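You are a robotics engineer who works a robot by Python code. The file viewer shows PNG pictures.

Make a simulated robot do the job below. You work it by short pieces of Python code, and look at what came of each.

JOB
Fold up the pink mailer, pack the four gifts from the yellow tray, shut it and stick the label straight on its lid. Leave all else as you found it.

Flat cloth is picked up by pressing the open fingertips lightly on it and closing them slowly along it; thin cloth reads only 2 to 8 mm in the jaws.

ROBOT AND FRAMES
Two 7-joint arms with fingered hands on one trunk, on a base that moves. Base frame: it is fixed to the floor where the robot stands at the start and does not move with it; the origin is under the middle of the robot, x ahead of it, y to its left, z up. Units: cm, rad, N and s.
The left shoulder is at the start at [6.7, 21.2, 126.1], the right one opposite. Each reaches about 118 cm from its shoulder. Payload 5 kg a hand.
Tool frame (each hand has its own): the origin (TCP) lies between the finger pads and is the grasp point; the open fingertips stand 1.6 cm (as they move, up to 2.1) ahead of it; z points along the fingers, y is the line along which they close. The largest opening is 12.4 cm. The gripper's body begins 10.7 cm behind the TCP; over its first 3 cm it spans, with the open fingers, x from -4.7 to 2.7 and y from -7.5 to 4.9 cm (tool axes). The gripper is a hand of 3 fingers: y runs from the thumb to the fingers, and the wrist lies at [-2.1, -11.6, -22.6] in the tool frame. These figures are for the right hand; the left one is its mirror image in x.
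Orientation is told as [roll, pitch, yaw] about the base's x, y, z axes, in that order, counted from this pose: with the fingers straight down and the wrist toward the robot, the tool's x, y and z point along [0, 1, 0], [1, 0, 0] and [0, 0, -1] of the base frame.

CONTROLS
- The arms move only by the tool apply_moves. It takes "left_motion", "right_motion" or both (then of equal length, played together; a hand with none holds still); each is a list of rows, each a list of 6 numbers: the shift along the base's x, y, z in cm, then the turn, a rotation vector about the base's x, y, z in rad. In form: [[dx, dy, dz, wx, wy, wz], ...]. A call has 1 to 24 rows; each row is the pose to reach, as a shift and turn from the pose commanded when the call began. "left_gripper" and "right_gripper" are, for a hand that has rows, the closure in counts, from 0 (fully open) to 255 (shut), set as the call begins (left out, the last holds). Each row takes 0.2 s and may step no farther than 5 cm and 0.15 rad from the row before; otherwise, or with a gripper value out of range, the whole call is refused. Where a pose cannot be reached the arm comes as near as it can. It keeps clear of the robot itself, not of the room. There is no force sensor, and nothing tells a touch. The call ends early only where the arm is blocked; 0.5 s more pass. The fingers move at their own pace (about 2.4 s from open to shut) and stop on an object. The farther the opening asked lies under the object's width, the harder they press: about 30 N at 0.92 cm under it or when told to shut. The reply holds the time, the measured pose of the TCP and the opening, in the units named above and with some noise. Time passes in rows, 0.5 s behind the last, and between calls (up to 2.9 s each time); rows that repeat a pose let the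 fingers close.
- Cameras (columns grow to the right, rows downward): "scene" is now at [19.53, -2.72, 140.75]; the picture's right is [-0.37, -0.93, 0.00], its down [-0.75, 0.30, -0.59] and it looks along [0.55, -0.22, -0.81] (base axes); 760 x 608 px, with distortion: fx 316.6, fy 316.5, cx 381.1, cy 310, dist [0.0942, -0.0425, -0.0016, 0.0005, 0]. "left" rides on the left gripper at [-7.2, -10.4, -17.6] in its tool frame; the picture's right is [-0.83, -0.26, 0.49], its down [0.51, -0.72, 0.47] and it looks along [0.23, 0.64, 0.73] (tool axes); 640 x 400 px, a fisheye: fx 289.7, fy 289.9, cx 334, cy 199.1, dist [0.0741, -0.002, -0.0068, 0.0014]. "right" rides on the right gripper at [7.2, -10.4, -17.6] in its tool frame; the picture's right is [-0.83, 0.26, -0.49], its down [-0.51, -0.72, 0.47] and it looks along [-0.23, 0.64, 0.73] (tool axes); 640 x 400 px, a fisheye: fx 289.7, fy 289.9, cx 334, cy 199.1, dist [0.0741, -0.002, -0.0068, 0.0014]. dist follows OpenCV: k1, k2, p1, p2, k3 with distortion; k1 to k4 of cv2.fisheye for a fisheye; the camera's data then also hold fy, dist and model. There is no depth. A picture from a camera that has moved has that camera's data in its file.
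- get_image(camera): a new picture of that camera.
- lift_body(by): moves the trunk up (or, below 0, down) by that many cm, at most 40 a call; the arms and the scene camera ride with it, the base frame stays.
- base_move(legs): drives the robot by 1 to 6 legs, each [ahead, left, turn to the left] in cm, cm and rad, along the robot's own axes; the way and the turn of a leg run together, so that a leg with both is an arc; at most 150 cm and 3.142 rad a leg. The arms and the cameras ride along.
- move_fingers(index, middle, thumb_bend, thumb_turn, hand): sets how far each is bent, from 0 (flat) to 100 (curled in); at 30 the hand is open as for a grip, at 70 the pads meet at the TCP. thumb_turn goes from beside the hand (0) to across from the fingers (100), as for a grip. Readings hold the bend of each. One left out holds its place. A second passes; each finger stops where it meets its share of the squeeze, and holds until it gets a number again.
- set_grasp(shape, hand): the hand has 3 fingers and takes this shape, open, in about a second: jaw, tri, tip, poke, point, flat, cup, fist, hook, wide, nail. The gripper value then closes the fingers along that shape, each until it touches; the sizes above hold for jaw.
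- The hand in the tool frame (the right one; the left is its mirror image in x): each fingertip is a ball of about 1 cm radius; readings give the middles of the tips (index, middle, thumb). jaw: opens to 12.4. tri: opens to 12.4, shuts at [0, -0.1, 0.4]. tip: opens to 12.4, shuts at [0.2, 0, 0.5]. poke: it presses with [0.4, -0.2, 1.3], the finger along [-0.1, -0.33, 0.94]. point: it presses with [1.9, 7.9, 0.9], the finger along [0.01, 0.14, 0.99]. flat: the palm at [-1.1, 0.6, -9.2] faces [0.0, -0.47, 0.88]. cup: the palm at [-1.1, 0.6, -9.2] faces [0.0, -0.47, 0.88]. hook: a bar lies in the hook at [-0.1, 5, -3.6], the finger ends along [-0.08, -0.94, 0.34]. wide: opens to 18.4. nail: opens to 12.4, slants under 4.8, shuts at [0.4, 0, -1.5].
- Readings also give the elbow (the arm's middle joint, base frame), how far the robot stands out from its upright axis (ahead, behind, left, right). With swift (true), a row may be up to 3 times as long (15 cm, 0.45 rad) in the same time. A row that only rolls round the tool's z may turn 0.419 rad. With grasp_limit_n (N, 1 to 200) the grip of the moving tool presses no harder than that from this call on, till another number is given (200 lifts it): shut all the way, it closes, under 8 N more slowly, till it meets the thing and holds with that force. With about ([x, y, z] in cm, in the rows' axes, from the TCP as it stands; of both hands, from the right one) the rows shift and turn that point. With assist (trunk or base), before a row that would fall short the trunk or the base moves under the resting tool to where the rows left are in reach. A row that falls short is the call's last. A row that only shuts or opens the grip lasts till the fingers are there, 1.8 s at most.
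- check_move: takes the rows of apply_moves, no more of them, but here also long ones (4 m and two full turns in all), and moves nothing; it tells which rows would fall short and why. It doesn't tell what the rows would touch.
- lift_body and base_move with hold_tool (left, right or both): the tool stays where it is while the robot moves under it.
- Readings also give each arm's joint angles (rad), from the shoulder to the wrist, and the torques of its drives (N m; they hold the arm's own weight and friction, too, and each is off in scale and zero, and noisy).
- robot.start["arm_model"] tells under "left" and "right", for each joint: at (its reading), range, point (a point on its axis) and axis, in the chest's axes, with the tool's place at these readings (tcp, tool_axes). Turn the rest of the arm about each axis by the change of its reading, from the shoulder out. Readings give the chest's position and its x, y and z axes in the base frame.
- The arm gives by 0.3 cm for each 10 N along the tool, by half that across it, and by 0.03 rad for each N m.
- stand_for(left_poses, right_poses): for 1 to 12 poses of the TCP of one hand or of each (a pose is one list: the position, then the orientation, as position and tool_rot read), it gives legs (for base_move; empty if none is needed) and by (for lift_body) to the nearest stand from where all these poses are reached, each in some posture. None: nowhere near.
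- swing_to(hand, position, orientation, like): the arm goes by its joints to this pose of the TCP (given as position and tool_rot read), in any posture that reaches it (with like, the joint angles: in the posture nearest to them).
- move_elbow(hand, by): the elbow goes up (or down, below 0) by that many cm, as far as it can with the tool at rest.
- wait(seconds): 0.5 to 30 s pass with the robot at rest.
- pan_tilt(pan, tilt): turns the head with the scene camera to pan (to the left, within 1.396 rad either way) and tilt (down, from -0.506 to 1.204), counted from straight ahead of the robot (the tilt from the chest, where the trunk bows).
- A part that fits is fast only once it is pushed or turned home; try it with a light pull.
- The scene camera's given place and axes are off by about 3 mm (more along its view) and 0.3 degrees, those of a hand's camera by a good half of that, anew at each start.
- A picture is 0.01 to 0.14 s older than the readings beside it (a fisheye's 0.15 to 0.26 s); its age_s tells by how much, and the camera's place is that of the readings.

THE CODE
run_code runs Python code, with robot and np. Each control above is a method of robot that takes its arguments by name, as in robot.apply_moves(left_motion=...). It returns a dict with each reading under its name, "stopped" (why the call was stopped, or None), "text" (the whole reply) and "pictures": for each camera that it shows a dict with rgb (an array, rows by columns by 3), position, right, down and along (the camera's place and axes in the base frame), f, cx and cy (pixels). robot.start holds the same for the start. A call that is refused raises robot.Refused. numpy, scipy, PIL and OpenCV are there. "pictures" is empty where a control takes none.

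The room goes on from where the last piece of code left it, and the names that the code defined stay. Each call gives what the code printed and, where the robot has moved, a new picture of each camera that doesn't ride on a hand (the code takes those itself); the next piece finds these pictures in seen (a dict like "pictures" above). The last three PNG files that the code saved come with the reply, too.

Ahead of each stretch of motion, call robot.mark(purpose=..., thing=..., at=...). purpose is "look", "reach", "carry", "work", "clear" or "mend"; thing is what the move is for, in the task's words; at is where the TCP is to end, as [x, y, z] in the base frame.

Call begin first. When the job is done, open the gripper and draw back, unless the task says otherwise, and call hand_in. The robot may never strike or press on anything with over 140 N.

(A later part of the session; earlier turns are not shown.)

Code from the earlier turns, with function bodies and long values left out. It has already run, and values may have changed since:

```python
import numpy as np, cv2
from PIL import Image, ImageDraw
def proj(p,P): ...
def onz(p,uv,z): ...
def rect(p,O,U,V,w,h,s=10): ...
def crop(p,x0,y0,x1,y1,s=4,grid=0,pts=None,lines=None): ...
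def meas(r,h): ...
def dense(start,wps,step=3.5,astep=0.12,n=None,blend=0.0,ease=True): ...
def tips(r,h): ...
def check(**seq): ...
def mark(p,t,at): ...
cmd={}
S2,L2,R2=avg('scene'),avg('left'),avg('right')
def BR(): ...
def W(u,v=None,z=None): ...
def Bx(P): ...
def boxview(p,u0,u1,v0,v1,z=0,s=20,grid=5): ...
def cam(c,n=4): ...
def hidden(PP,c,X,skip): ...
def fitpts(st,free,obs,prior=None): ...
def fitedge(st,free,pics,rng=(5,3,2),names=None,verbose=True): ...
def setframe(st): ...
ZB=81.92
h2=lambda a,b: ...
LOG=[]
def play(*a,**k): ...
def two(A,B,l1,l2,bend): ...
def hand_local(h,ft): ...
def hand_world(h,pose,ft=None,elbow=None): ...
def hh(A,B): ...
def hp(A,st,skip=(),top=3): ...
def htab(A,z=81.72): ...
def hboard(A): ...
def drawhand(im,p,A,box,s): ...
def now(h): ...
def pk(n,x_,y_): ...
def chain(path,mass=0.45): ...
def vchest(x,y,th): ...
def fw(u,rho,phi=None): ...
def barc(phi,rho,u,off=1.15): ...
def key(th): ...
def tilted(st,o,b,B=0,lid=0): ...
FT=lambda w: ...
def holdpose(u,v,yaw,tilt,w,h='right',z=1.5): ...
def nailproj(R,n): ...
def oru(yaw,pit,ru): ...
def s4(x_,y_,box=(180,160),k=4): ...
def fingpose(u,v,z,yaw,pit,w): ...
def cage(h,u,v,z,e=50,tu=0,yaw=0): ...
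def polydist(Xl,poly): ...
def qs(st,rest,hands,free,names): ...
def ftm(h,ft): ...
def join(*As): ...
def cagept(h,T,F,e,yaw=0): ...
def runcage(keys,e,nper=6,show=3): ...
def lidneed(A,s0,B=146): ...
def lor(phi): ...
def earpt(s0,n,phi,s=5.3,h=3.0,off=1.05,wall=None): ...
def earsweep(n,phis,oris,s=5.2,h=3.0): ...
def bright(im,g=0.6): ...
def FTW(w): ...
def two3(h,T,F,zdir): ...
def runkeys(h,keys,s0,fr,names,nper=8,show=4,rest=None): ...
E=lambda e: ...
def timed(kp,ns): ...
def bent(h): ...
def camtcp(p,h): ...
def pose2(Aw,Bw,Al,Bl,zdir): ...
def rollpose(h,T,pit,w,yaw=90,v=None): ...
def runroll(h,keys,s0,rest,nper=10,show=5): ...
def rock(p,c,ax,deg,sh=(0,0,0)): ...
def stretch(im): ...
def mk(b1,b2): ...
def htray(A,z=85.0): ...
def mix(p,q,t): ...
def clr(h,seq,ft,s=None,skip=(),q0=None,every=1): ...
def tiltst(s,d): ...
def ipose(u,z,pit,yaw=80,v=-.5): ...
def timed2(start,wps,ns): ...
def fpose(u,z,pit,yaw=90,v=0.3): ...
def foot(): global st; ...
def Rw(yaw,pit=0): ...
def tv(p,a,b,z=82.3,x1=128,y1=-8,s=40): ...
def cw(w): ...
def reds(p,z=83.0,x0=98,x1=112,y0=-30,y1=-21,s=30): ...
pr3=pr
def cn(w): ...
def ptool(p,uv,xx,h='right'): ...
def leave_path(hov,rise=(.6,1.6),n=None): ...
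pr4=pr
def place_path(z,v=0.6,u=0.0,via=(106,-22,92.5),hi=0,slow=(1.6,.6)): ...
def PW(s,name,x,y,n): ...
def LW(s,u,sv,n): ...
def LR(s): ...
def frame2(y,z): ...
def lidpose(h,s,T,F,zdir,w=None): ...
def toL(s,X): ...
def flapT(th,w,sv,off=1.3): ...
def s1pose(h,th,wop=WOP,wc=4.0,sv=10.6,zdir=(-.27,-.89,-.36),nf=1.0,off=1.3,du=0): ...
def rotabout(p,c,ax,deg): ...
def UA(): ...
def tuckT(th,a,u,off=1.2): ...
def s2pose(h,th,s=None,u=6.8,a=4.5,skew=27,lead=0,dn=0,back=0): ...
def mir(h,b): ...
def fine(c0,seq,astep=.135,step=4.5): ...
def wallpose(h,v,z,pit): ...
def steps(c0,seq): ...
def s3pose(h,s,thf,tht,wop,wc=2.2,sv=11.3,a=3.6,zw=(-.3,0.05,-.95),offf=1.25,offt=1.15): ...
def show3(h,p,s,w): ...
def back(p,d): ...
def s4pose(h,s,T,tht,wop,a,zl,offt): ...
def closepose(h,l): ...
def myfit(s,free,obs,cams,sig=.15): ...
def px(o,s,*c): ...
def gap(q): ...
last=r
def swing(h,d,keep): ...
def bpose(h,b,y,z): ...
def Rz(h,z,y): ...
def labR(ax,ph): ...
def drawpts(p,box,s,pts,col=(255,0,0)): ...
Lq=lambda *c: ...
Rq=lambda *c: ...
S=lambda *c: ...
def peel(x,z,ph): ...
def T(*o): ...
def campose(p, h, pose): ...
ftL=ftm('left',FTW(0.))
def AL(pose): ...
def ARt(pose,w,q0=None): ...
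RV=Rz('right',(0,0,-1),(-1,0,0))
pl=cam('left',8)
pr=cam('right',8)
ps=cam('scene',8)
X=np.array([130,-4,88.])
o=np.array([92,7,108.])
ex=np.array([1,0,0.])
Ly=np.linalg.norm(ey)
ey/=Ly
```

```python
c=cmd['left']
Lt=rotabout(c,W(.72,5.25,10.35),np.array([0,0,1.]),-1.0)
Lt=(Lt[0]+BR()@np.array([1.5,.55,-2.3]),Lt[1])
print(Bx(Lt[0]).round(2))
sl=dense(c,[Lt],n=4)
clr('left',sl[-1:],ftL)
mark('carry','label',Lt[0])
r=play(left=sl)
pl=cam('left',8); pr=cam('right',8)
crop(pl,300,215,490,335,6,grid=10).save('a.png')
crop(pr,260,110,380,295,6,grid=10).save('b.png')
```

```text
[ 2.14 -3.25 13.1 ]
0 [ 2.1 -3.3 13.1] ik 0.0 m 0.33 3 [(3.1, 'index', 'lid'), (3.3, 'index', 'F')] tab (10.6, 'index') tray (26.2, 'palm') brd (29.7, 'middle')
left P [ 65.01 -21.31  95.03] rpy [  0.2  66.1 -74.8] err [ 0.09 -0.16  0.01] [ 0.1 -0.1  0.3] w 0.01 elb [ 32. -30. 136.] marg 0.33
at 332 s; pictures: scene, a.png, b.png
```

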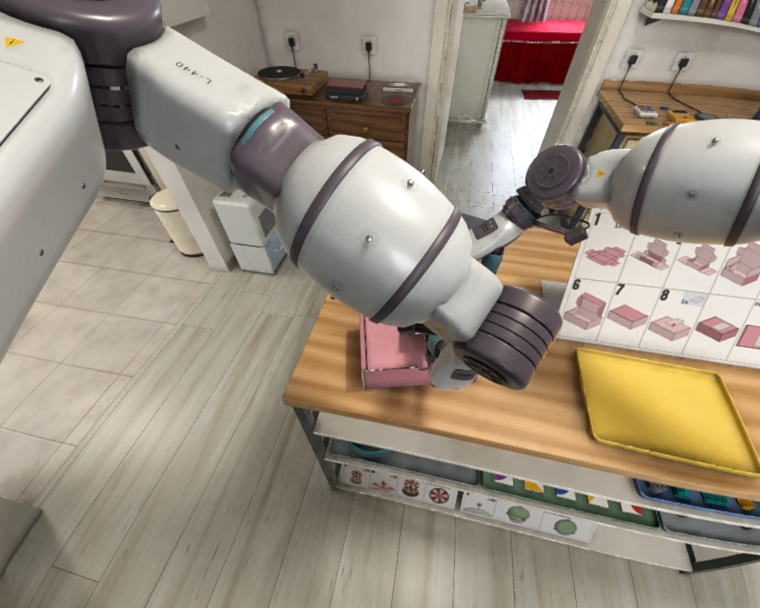

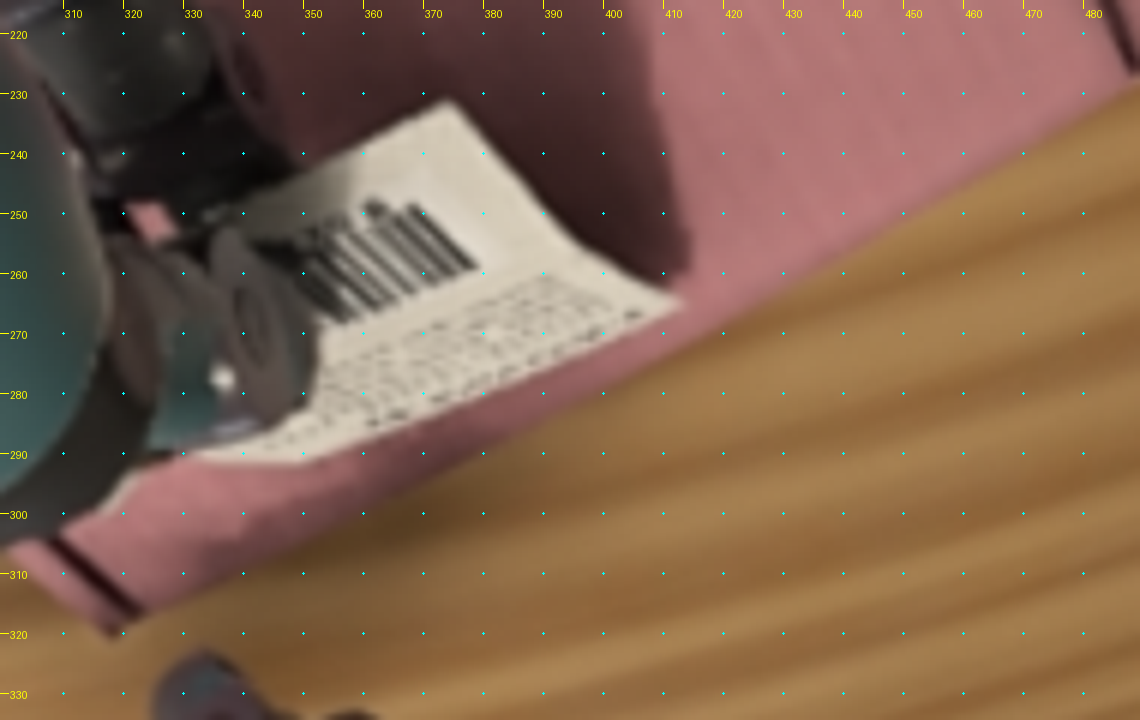

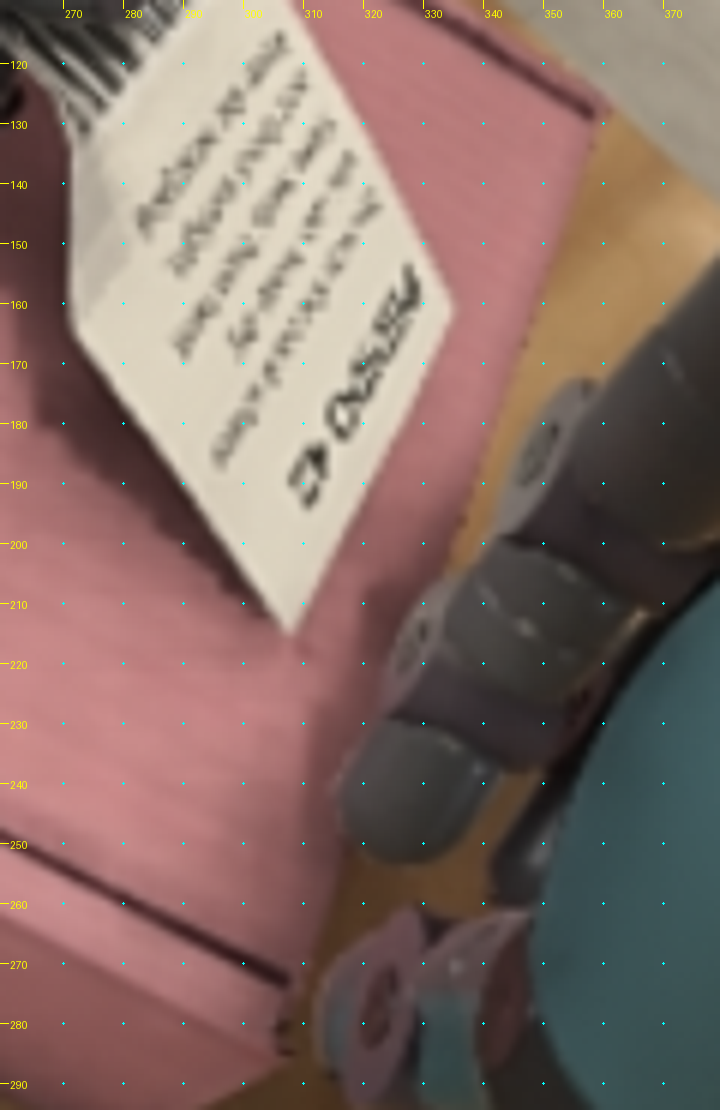

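```python
print('lid BL',T((pl,(489,227.5)),(pr,(358.5,129.5))))
print('lid BR',T((pl,(323,318.0)),(pr,(307.7,273.5))))
print('farL',T((pl,(414,264.7)),(pr,(335.3,160.8))))
print('farR',T((pl,(349.5,291.8)),(pr,(307.5,216))))
print('kinkR',T((pl,(331,290)),(pr,(271,163))))
print(Bx(meas(last,'left')[0]),Bx(np.array(tips(last,'left'))))
```

```text
lid BL (array([-10.29,   7.4 ,   7.72]), [array([-0.8, -0.6]), array([ 0.8, -0.2])])
lid BR (array([11.03,  7.44,  7.91]), [array([-0.9, -0.6]), array([ 1.6, -0.3])])
farL (array([-1.65,  5.83,  8.59]), [array([-0.5, -0.4]), array([ 0.6, -0.2])])
farR (array([5.99, 5.5 , 7.99]), [array([-0.7, -0.5]), array([ 1. , -0.2])])
kinkR (array([ 5.51,  0.55, 11.54]), [array([-4.6, -2.8]), array([ 6. , -0.8])])
[ 2.18 -3.43 13.11] [[ 1.42 -3.2  12.45]
 [ 3.65 -3.11 12.44]
 [ 2.15 -2.74 13.88]]
at 332 s; pictures: none, as the robot has not moved
```

```python
c=cmd['left']; R_=c[1]
wp=[(W(2.14,-3.2,12.5),R_),(W(2.14,-3.6,11.75),R_),(W(2.14,-3.95,11.0),R_)]
sl=timed2(c,wp,[2,2,2])
clr('left',sl,ftL)
```

```text
0 [ 2.1 -3.2 12.8] ik 0.0 m 0.33 3 [(2.8, 'index', 'lid'), (3.0, 'index', 'tuck')] tab (10.3, 'index') tray (26.1, 'palm') brd (29.6, 'middle')
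1 [ 2.1 -3.2 12.5] ik 0.0 m 0.33 3 [(2.5, 'index', 'lid'), (2.7, 'index', 'tuck')] tab (10.0, 'index') tray (26.0, 'palm') brd (29.6, 'middle')
2 [ 2.1 -3.4 12.1] ik 0.0 m 0.33 3 [(2.1, 'index', 'lid'), (2.3, 'index', 'tuck')] tab (9.6, 'index') tray (25.8, 'palm') brd (29.5, 'middle')
3 [ 2.1 -3.6 11.8] ik 0.0 m 0.33 3 [(1.7, 'index', 'lid'), (1.9, 'index', 'tuck')] tab (9.2, 'index') tray (25.6, 'palm') brd (29.4, 'middle')
4 [ 2.1 -3.8 11.4] ik 0.0 m 0.33 3 [(1.4, 'index', 'lid'), (1.5, 'index', 'tuck')] tab (8.9, 'index') tray (25.4, 'palm') brd (29.4, 'middle')
5 [ 2.1 -4.  11. ] ik 0.0 m 0.33 3 [(1.0, 'index', 'lid'), (1.1, 'index', 'tuck')] tab (8.5, 'index') tray (25.2, 'palm') brd (29.3, 'middle')
at 332 s; pictures: none, as the robot has not moved
```

```python
mark('carry','label',sl[-1][0])
r=play(left=sl)
pl=cam('left',8); pr=cam('right',8)
crop(pl,300,215,510,355,5,grid=10).save('a.png')
crop(pr,210,70,380,295,5,grid=10).save('b.png')
```

```text
left P [ 65.14 -21.96  92.95] rpy [  0.3  66.  -74.8] err [ 0.03 -0.14  0.03] [ 0.  -0.1  0.3] w 0.01 elb [ 33. -30. 133.] marg 0.33
at 334 s; pictures: scene, a.png, b.png
```

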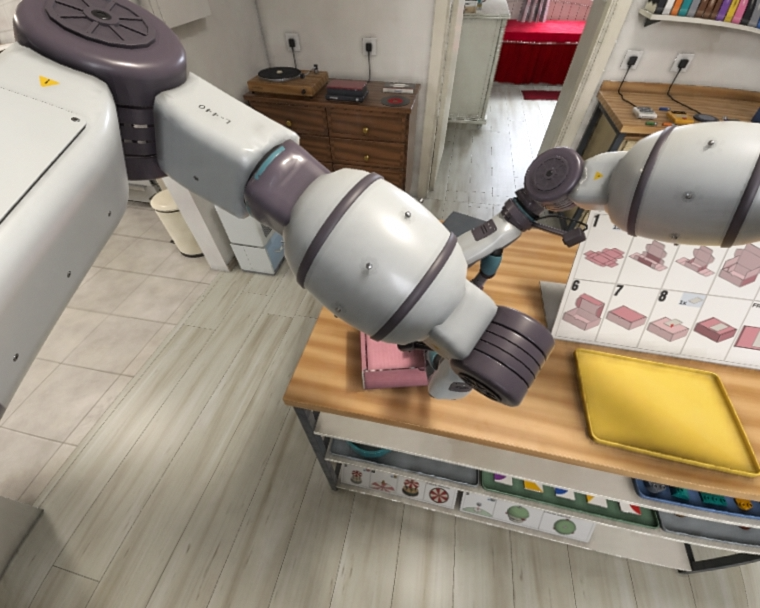

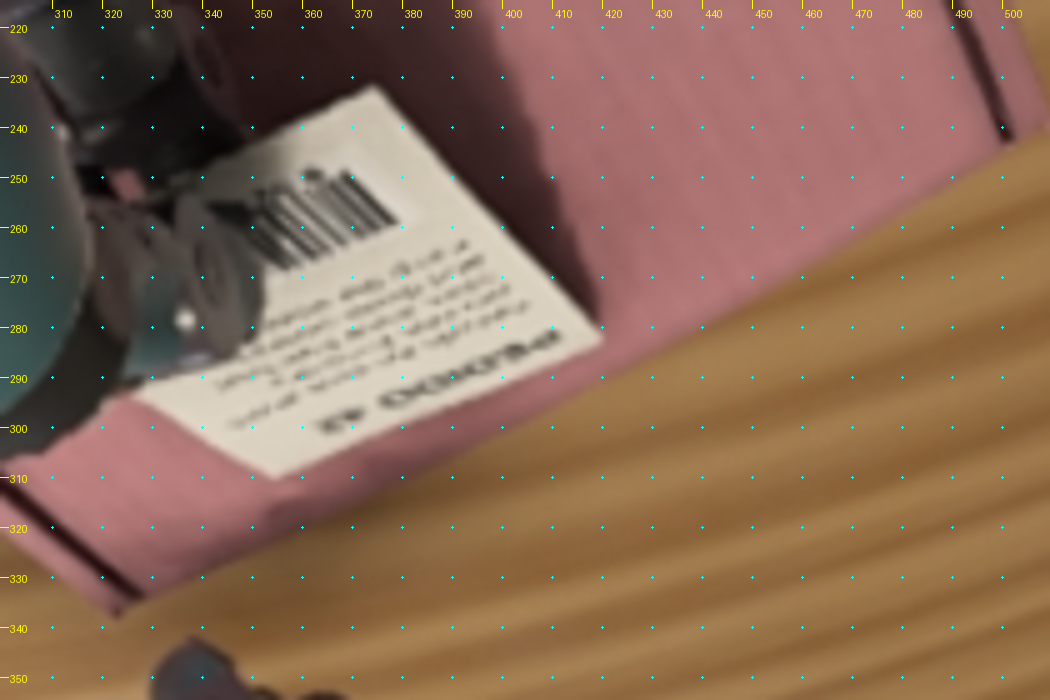

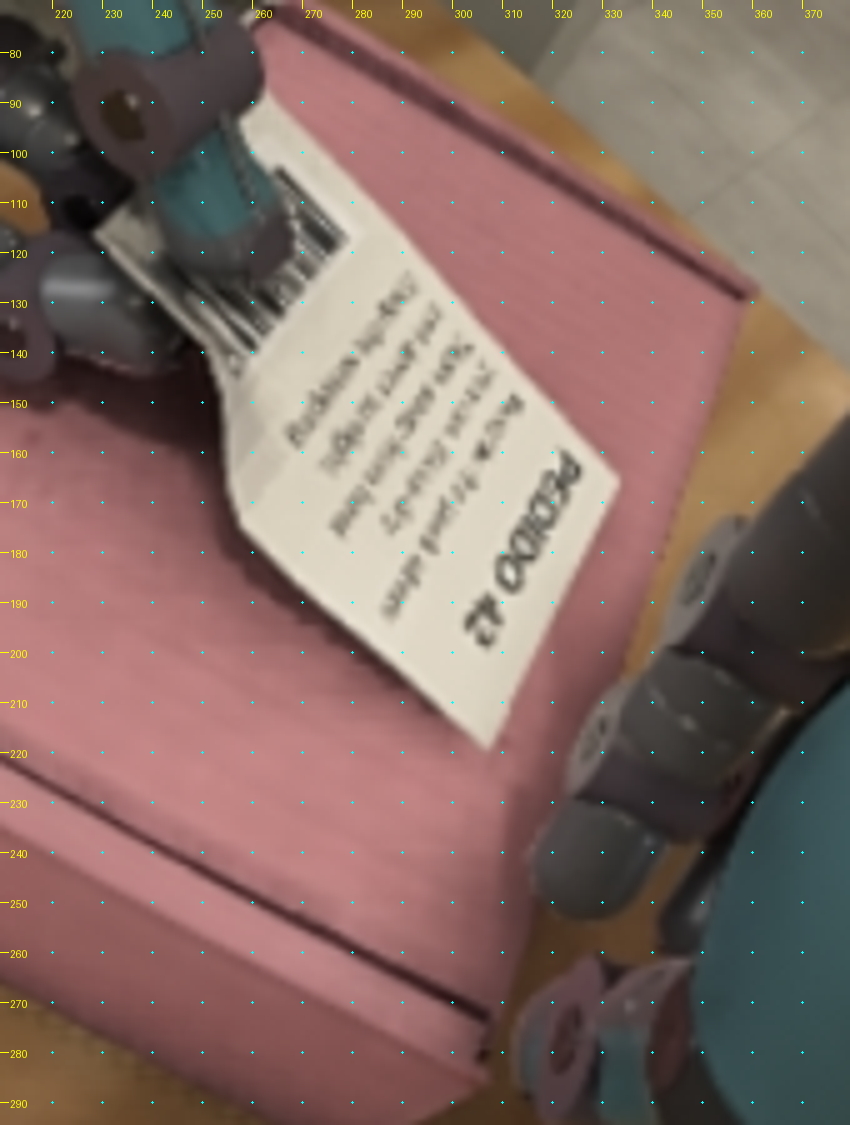

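```python
print('lid BL',T((pl,(501.7,243.0)),(pr,(358.7,130.2))))
print('lid BR',T((pl,(328,334.7)),(pr,(307.7,273.5))))
print('farL',T((pl,(420.6,282.8)),(pr,(333.7,165.8))))
print('farR',T((pl,(354.3,310.7)),(pr,(306.8,220))))
for nm,p,uvs in [('L lid',pl,[(501.7,243.0),(328,334.7)]),('L lab',pl,[(420.6,282.8),(354.3,310.7)]),('R lid',pr,[(358.7,130.2),(307.7,273.5)]),('R lab',pr,[(333.7,165.8),(306.8,220)])]:
    a,b=[Bx(onz(p,u,ZB+7.6)) for u in uvs]; print(nm,a.round(2),b.round(2),np.degrees(np.arctan2(b[1]-a[1],b[0]-a[0])).round(2),np.linalg.norm(a-b).round(2))
for z in (10,10.5,11): print(z,Bx(onz(pl,(374.3,231.2),ZB+z)).round(2),proj(pr,onz(pl,(374.3,231.2),ZB+z)).round(1))
boxview(pr,-12,13,-9,9,7.6,40,grid=1).save('a.png')
boxview(pl,-12,13,-9,9,7.6,40,grid=1).save('b.png')
```

```text
lid BL (array([-10.61,   7.56,   7.49]), [array([-1.2, -0.9]), array([ 1.1, -0.4])])
lid BR (array([10.86,  7.51,  7.73]), [array([-1.2, -0.8]), array([ 1.9, -0.4])])
farL (array([-1.52,  6.05,  8.09]), [array([-1.2, -0.9]), array([ 1.3, -0.4])])
farR (array([6.12, 5.69, 7.73]), [array([-1.3, -0.9]), array([ 1.7, -0.4])])
L lid [-10.68   7.65   7.6 ] [10.95  7.87  7.6 ] 0.58 21.62
L lab [-1.47  6.79  7.6 ] [6.16 6.03 7.6 ] -5.63 7.67
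R lid [-10.23   7.4    7.6 ] [10.91  7.41  7.6 ] 0.02 21.14
R lab [-1.88  6.06  7.6 ] [6.16 5.59 7.6 ] -3.35 8.05
10 [-1.4  -3.38 10.  ] [265.1 106.5]
10.5 [-1.51 -3.73 10.5 ] [264.3 100.6]
11 [-1.63 -4.07 11.  ] [263.5  94.6]
at 334 s; pictures: a.png, b.png
```

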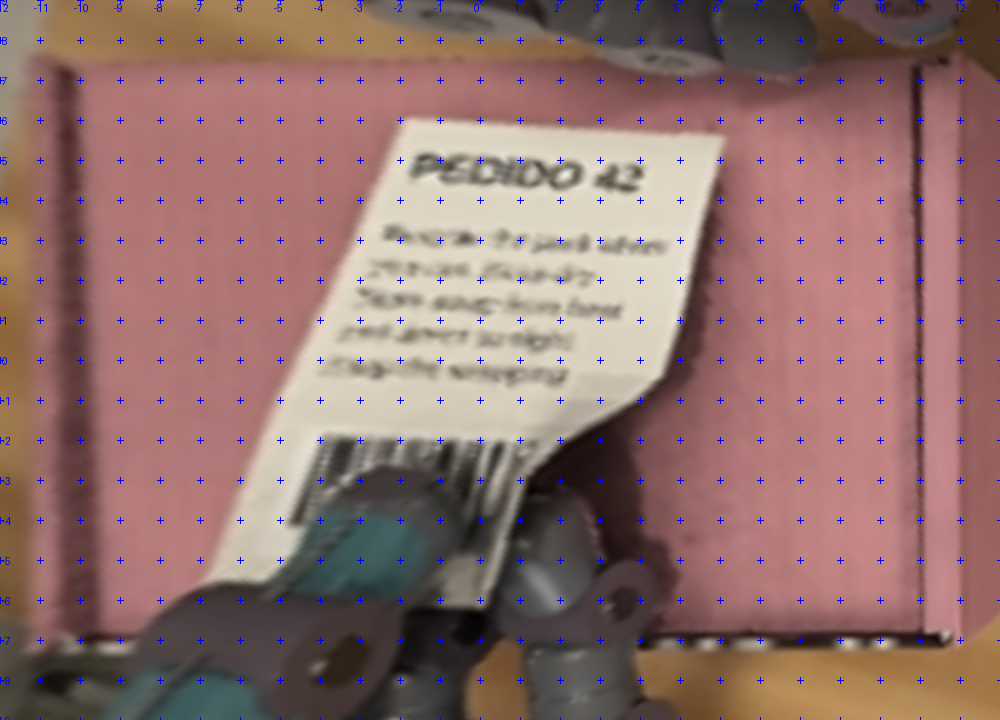

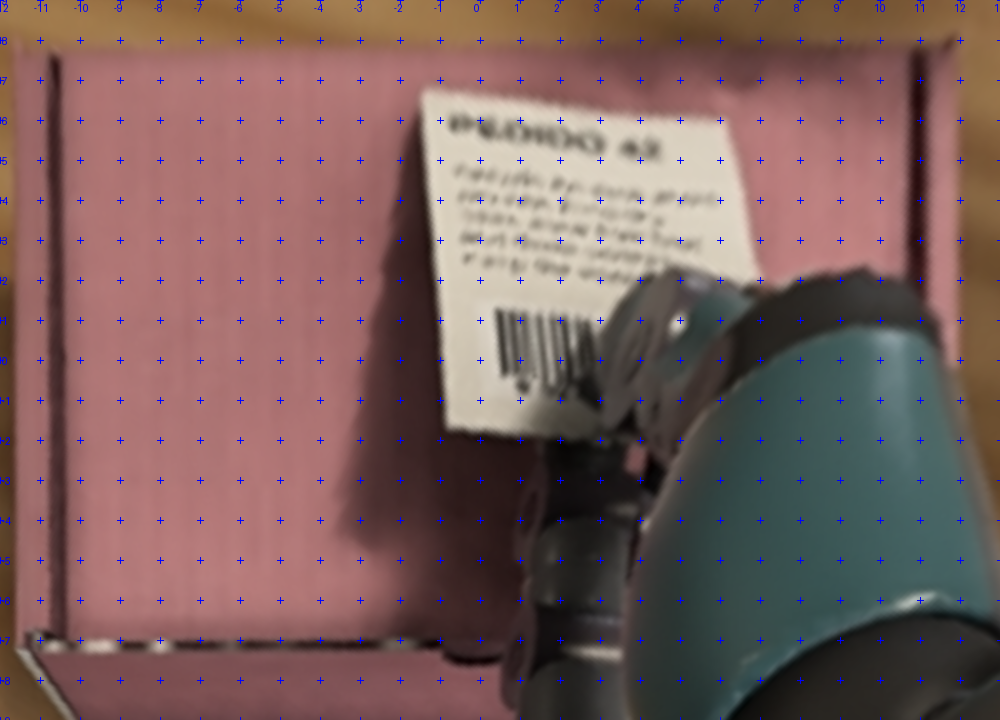

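```python
c=cmd['left']
Lt=rotabout(c,W(6.12,5.69,7.7),np.array([0,0,1.]),1.4)
P1=(W(2.25,4.9,10.9),RV); P2=(W(2.25,4.9,9.3),RV); P3=(W(2.25,4.9,8.65),RV)
sr=dense(cmd['right'],[P1,P2],n=7,blend=1.0)+timed2(P2,[P3],[2])
sl=dense(c,[Lt],n=3); sl+= [sl[-1]]*(len(sr)-len(sl))
for p_ in sr: 
    A,_,_=ARt(p_,4.); print(Bx(p_[0]).round(2),hh(A,AL(Lt)))
print(check(left=sl,right=sr)['text'][:60])
t0=np.array(last['right_torques']) if 'right_torques' in last else None
print([k for k in last.keys()])
```

```text
[ 9.72  7.43 11.26] (8.1, 'index', 'thumb')
[ 8.08  6.88 11.18] (7.2, 'index', 'thumb')
[ 6.44  6.32 11.1 ] (6.5, 'index', 'thumb')
[ 4.8   5.76 11.02] (6.1, 'index', 'thumb')
[ 3.16  5.21 10.94] (5.9, 'index', 'thumb')
[ 2.26  4.9  10.12] (6.1, 'index', 'thumb')
[2.25 4.9  9.3 ] (6.3, 'index', 'thumb')
[2.25 4.9  8.98] (6.3, 'index', 'thumb')
[2.25 4.9  8.65] (6.3, 'index', 'thumb')
every row is in reach
left fingertips at the last pose, as now bent (base frame): [[64.5, -22.0, 92.4], [66.7, -21.4, 92.4], [65.2, -21.4, 93.9]]
right fingertips at the last pose, as now bent (base frame): [[61.8, -14.4, 90.2], [61.0, -12.1, 90.2], [64.3, -12.9, 90.3]]
every row is in reach
left fingertips at the last pose, as n
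['stopped', 'text', 'time', 'left_position', 'left_tool_rot', 'left_gripper_width', 'left_shape', 'left_bend', 'left_fingertips', 'left_joint angles', 'left_joint torques', 'left_elbow', 'right_position', 'right_tool_rot', 'right_gripper_width', 'right_shape', 'right_bend', 'right_fingertips', 'right_joint angles', 'right_joint torques', 'right_elbow', "left joints allow a turn about the tool's z of", 'trunk travel left (down, up)', 'robot x, y, heading', 'stands out', 'chest position', 'chest axes', 'head pan, tilt', 'pictures']
at 334 s; pictures: scene
```

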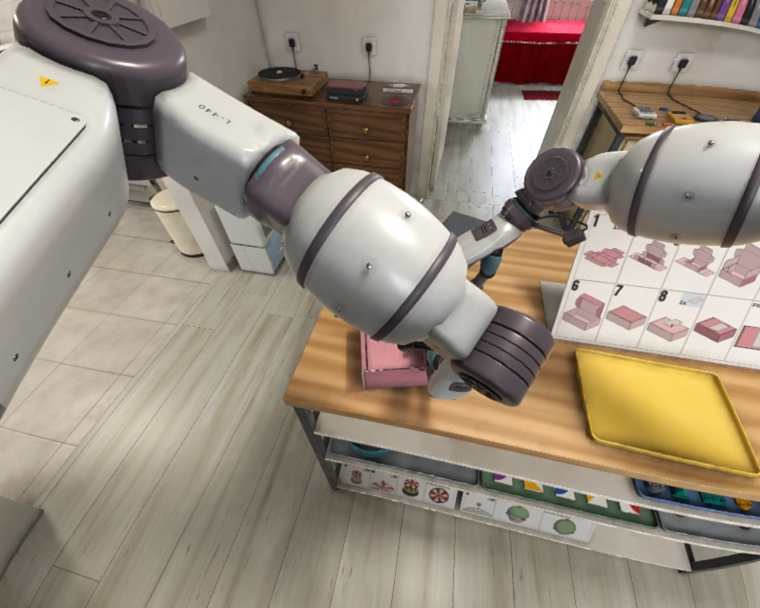

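```python
RW=Rz('right',(0,0,-1),(-.968,-.25,0))
c=cmd['left']
Lt=rotabout(c,W(6.12,5.69,7.7),np.array([0,0,1.]),1.3)
Lt2=(Lt[0]+np.array([0,0,-.35]),Lt[1])
P1=(W(2.45,4.2,11.3),RW); P2=(W(2.45,4.2,9.4),RW); P3=(W(2.45,4.2,8.65),RW)
sr=dense(cmd['right'],[P1,P2],n=7,blend=1.0)+timed2(P2,[P3],[2])
sl=timed2(c,[Lt,Lt,Lt2,Lt2],[3,2,3,1])
print(steps(cmd['right'],sr),[hh(ARt(p_,4.)[0],AL(Lt2))[0] for p_ in sr])
tq0=np.array(last['right_joint torques'])
mark('work','label',P3[0])
r=play(left=sl,right=sr,rg=cn(4.0))
print(Bx(np.array(tips(r,'right'))).round(2)); print(np.array(r['right_joint torques'])-tq0)
pl=cam('left',8); pr=cam('right',8)
crop(pl,280,200,520,400,4,grid=0).save('a.png')
crop(pr,140,90,400,330,4,grid=0).save('b.png')
```

```text
[1.79 0.05] [8.0, 6.7, 5.6, 4.9, 4.5, 4.5, 4.5, 4.5, 4.5]
left P [ 65.41 -22.23  92.62] rpy [  0.4  66.  -74. ] err [ 0.07 -0.38  0.05] [ 0.  -0.2 -0.3] w 0.01 elb [ 33. -30. 132.] marg 0.34
right P [ 63.05 -13.87  91.07] rpy [  -0.2    0.3 -150. ] err [-0.16  0.02  0.5 ] [ 0.3 -0.1 -0.1] w 3.86 elb [110. -26. 127.] marg 0.66
[[-0.21  2.66  8.67]
 [-0.88  5.09  8.69]
 [ 5.24  5.2   8.79]]
[-8.34 -0.16 -4.83  0.61 -0.67  0.05 -0.2 ]
at 336 s; pictures: scene, a.png, b.png
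```

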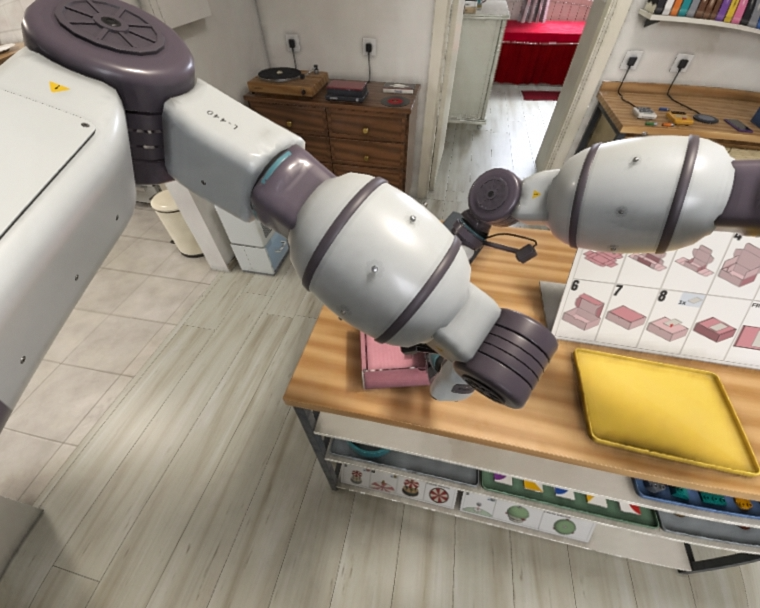

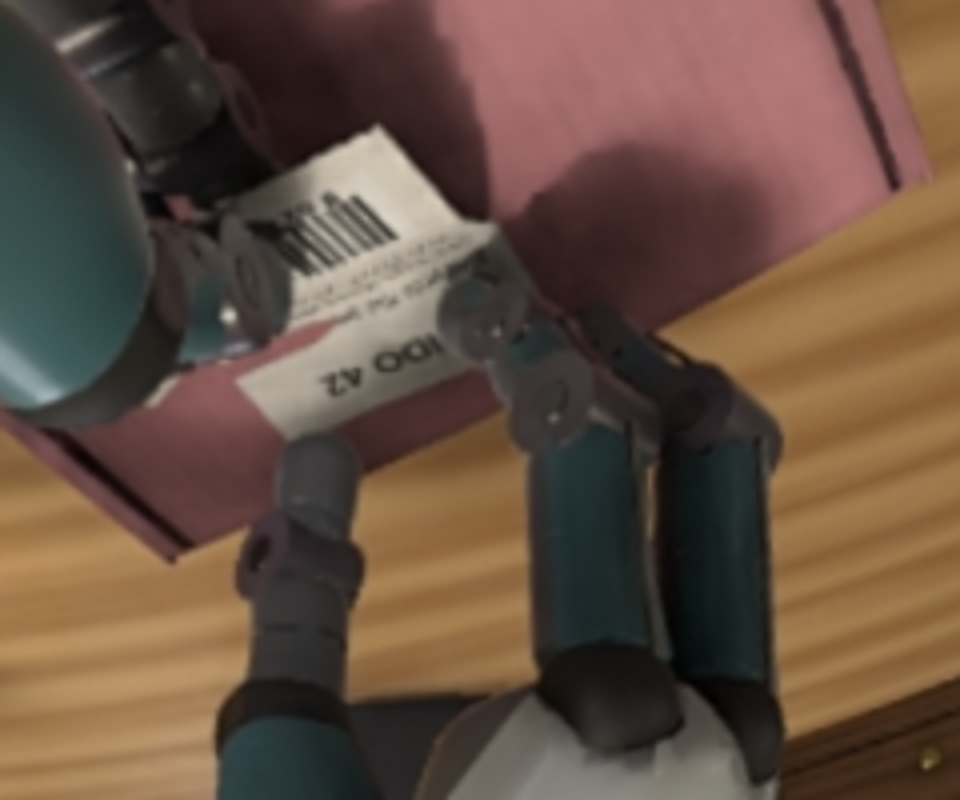

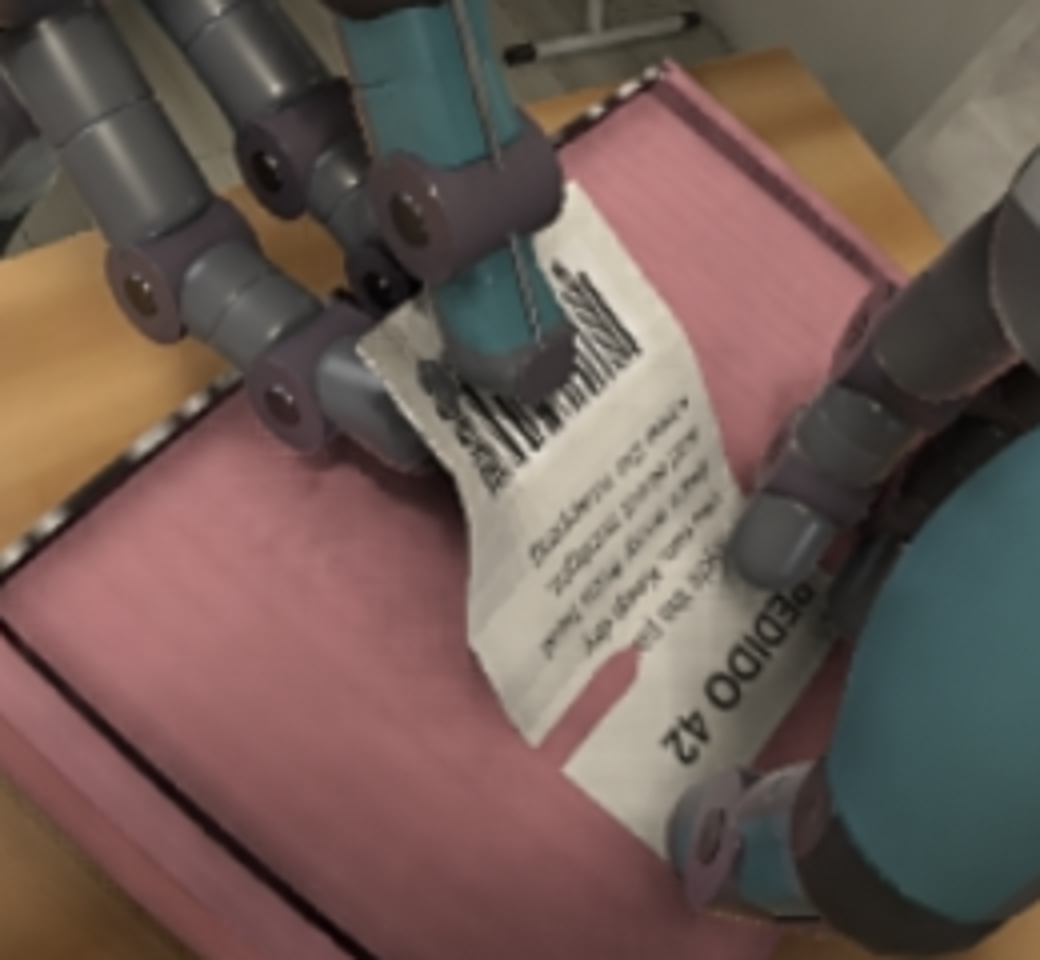

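```python
boxview(pr,-12,13,-9,9,7.6,40,grid=1).save('a.png')
boxview(pl,-12,13,-9,9,7.6,40,grid=1).save('b.png')
crop(pr,240,190,370,320,8,grid=10).save('c.png')
print(Bx(meas(last,'left')[0]).round(2),Bx(cmd['left'][0]).round(2))
print(np.array(LOG[-1]['left_joint torques'])-np.array(LOG[-2]['left_joint torques']))
```

```text
[ 2.32 -4.42 10.7 ] [ 2.36 -4.04 10.65]
[ 0.98  0.98 -0.18  0.81 -0.2  -0.03 -0.2 ]
at 336 s; pictures: a.png, b.png, c.png
```

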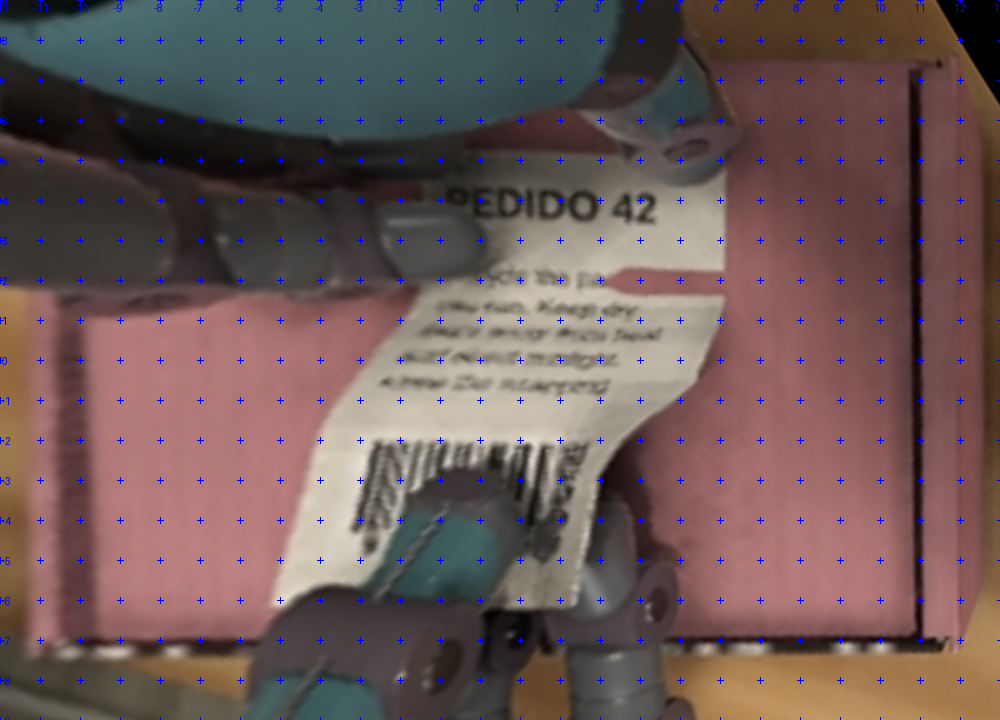

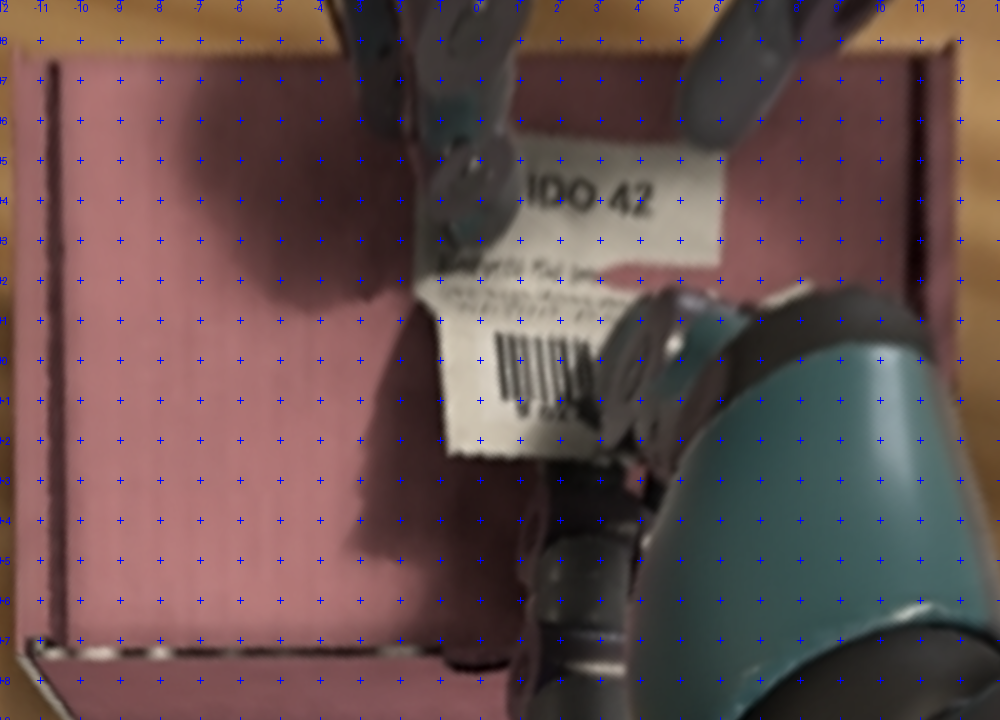

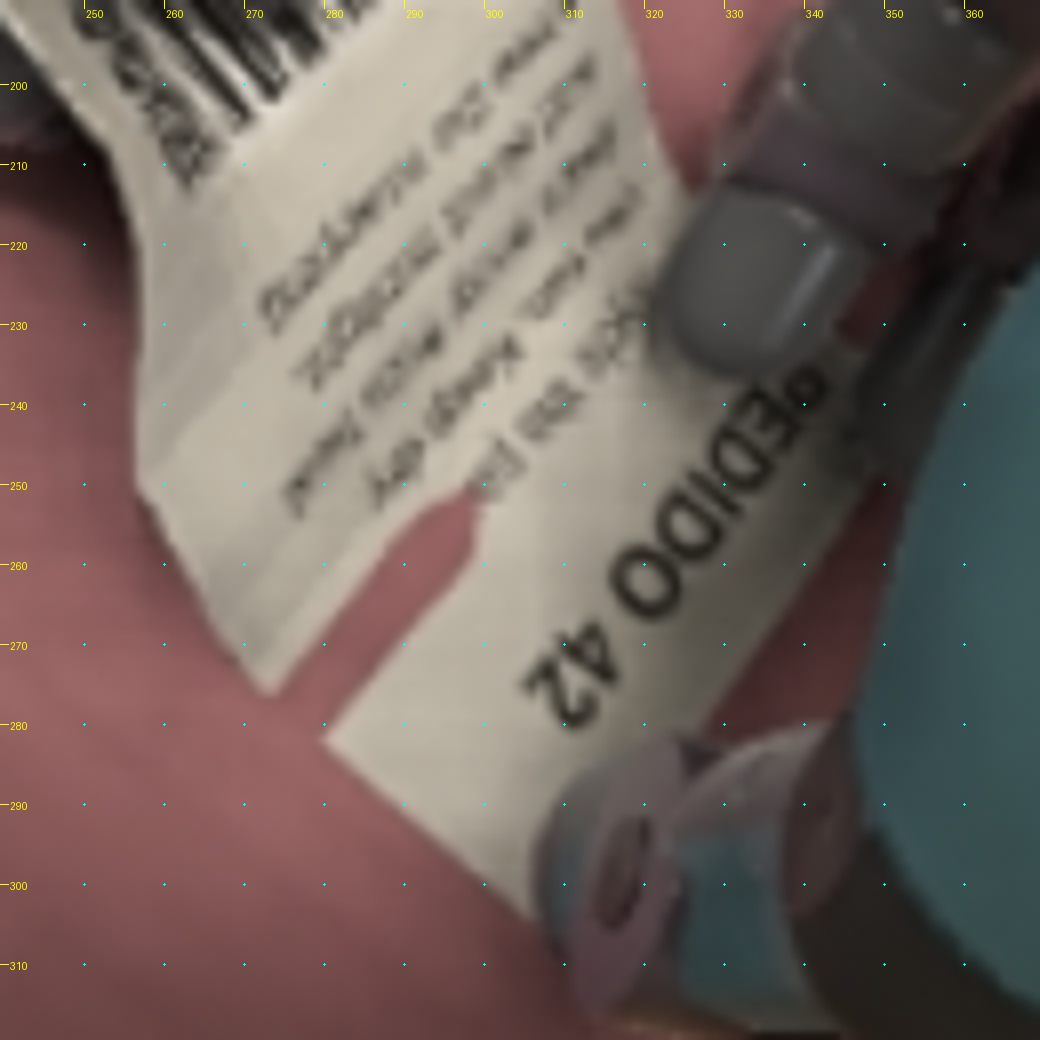

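```python
c=cmd['left']; R_=c[1]
b0=Bx(c[0])
wp=[(W(b0+[0,-.1,.4]),R_),(W(b0+[0,-2.2,.5]),R_),(W(b0+[0,-5.0,.9]),R_)]
sl=timed2(c,wp,[2,3,2])
ft1=ftm('left',FTW(1.4))
clr('left',sl,ft1)
for b,R2_ in [((-4,-12,13),R_),((-10,-11,14),R_),((-14,-9,14),R_),((-16,-6,16),R_)]:
    print(b); s=dense(sl[-1],[(W(*b),R2_)]); clr('left',s[-1:],ft1)
```

```text
0 [ 2.4 -4.1 10.9] ik 0.0 m 0.35 3 [(0.2, 'index', 'lid'), (0.4, 'index', 'F')] tab (7.7, 'index') tray (24.7, 'palm') brd (29.0, 'middle')
1 [ 2.4 -4.1 11.1] ik 0.0 m 0.35 3 [(0.4, 'index', 'lid'), (0.6, 'index', 'F')] tab (7.9, 'index') tray (24.8, 'palm') brd (29.1, 'middle')
2 [ 2.4 -4.8 11.1] ik 0.0 m 0.34 3 [(0.4, 'index', 'lid'), (0.4, 'index', 'tuck')] tab (7.9, 'index') tray (24.6, 'palm') brd (29.2, 'middle')
3 [ 2.4 -5.5 11.1] ik 0.0 m 0.33 3 [(0.4, 'index', 'F'), (0.5, 'index', 'lid')] tab (7.9, 'index') tray (24.5, 'palm') brd (29.4, 'middle')
4 [ 2.4 -6.2 11.2] ik 0.0 m 0.31 3 [(0.7, 'index', 'F'), (0.8, 'index', 'lid')] tab (8.0, 'index') tray (24.3, 'palm') brd (29.6, 'middle')
5 [ 2.4 -7.6 11.4] ik 0.0 m 0.29 3 [(1.4, 'index', 'F'), (1.4, 'middle', 'F')] tab (8.2, 'index') tray (24.1, 'palm') brd (30.1, 'middle')
6 [ 2.4 -9.  11.6] ik 0.0 m 0.27 3 [(2.1, 'index', 'F'), (2.1, 'middle', 'F')] tab (8.4, 'index') tray (24.0, 'palm') brd (30.7, 'middle')
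(-4, -12, 13)
0 [ -4. -12.  13.] ik 0.0 m 0.1 3 [(5.2, 'index', 'F'), (5.2, 'middle', 'F')] tab (9.8, 'index') tray (30.3, 'palm') brd (37.8, 'middle')
(-10, -11, 14)
0 [-10. -11.  14.] ik 0.0 m 0.0 3 [(5.2, 'index', 'F'), (5.2, 'index', 'oL')] tab (10.8, 'index') tray (36.3, 'palm') brd (43.1, 'middle')
(-14, -9, 14)
0 [-14.  -9.  14.] ik 1.32 m 0.0 3 [(4.2, 'middle', 'oL'), (4.3, 'middle', 'brL')] tab (10.8, 'index') tray (40.2, 'palm') brd (46.3, 'middle')
(-16, -6, 16)
0 [-16.  -6.  16.] ik 0.59 m 0.0 3 [(6.0, 'middle', 'brL'), (6.0, 'middle', 'oL')] tab (12.8, 'index') tray (43.0, 'palm') brd (48.0, 'middle')
at 336 s; pictures: none, as the robot has not moved
```

```python
wp=[(W(b0+[0,-.2,.5]),R_),(W(b0+[0,-2.2,.6]),R_),(W(b0+[0,-5.0,.9]),R_)]
sl=timed2(c,wp,[2,3,2])
mark('clear','label',sl[-1][0])
r=play(left=sl,lg=cn(1.1))
pl=cam('left',8); pr=cam('right',8)
crop(pl,280,180,540,400,4,grid=0).save('a.png')
crop(pr,140,90,400,330,4,grid=0).save('b.png')
boxview(pr,-12,13,-9,9,7.6,40,grid=1).save('c.png')
```

```text
left P [ 66.8  -26.89  93.62] rpy [  0.4  66.  -74. ] err [ 0.11 -0.23  0.15] [ 0.  -0.2 -0.3] w 1.22 elb [ 35. -29. 133.] marg 0.26
at 338 s; pictures: scene, a.png, b.png, c.png
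```

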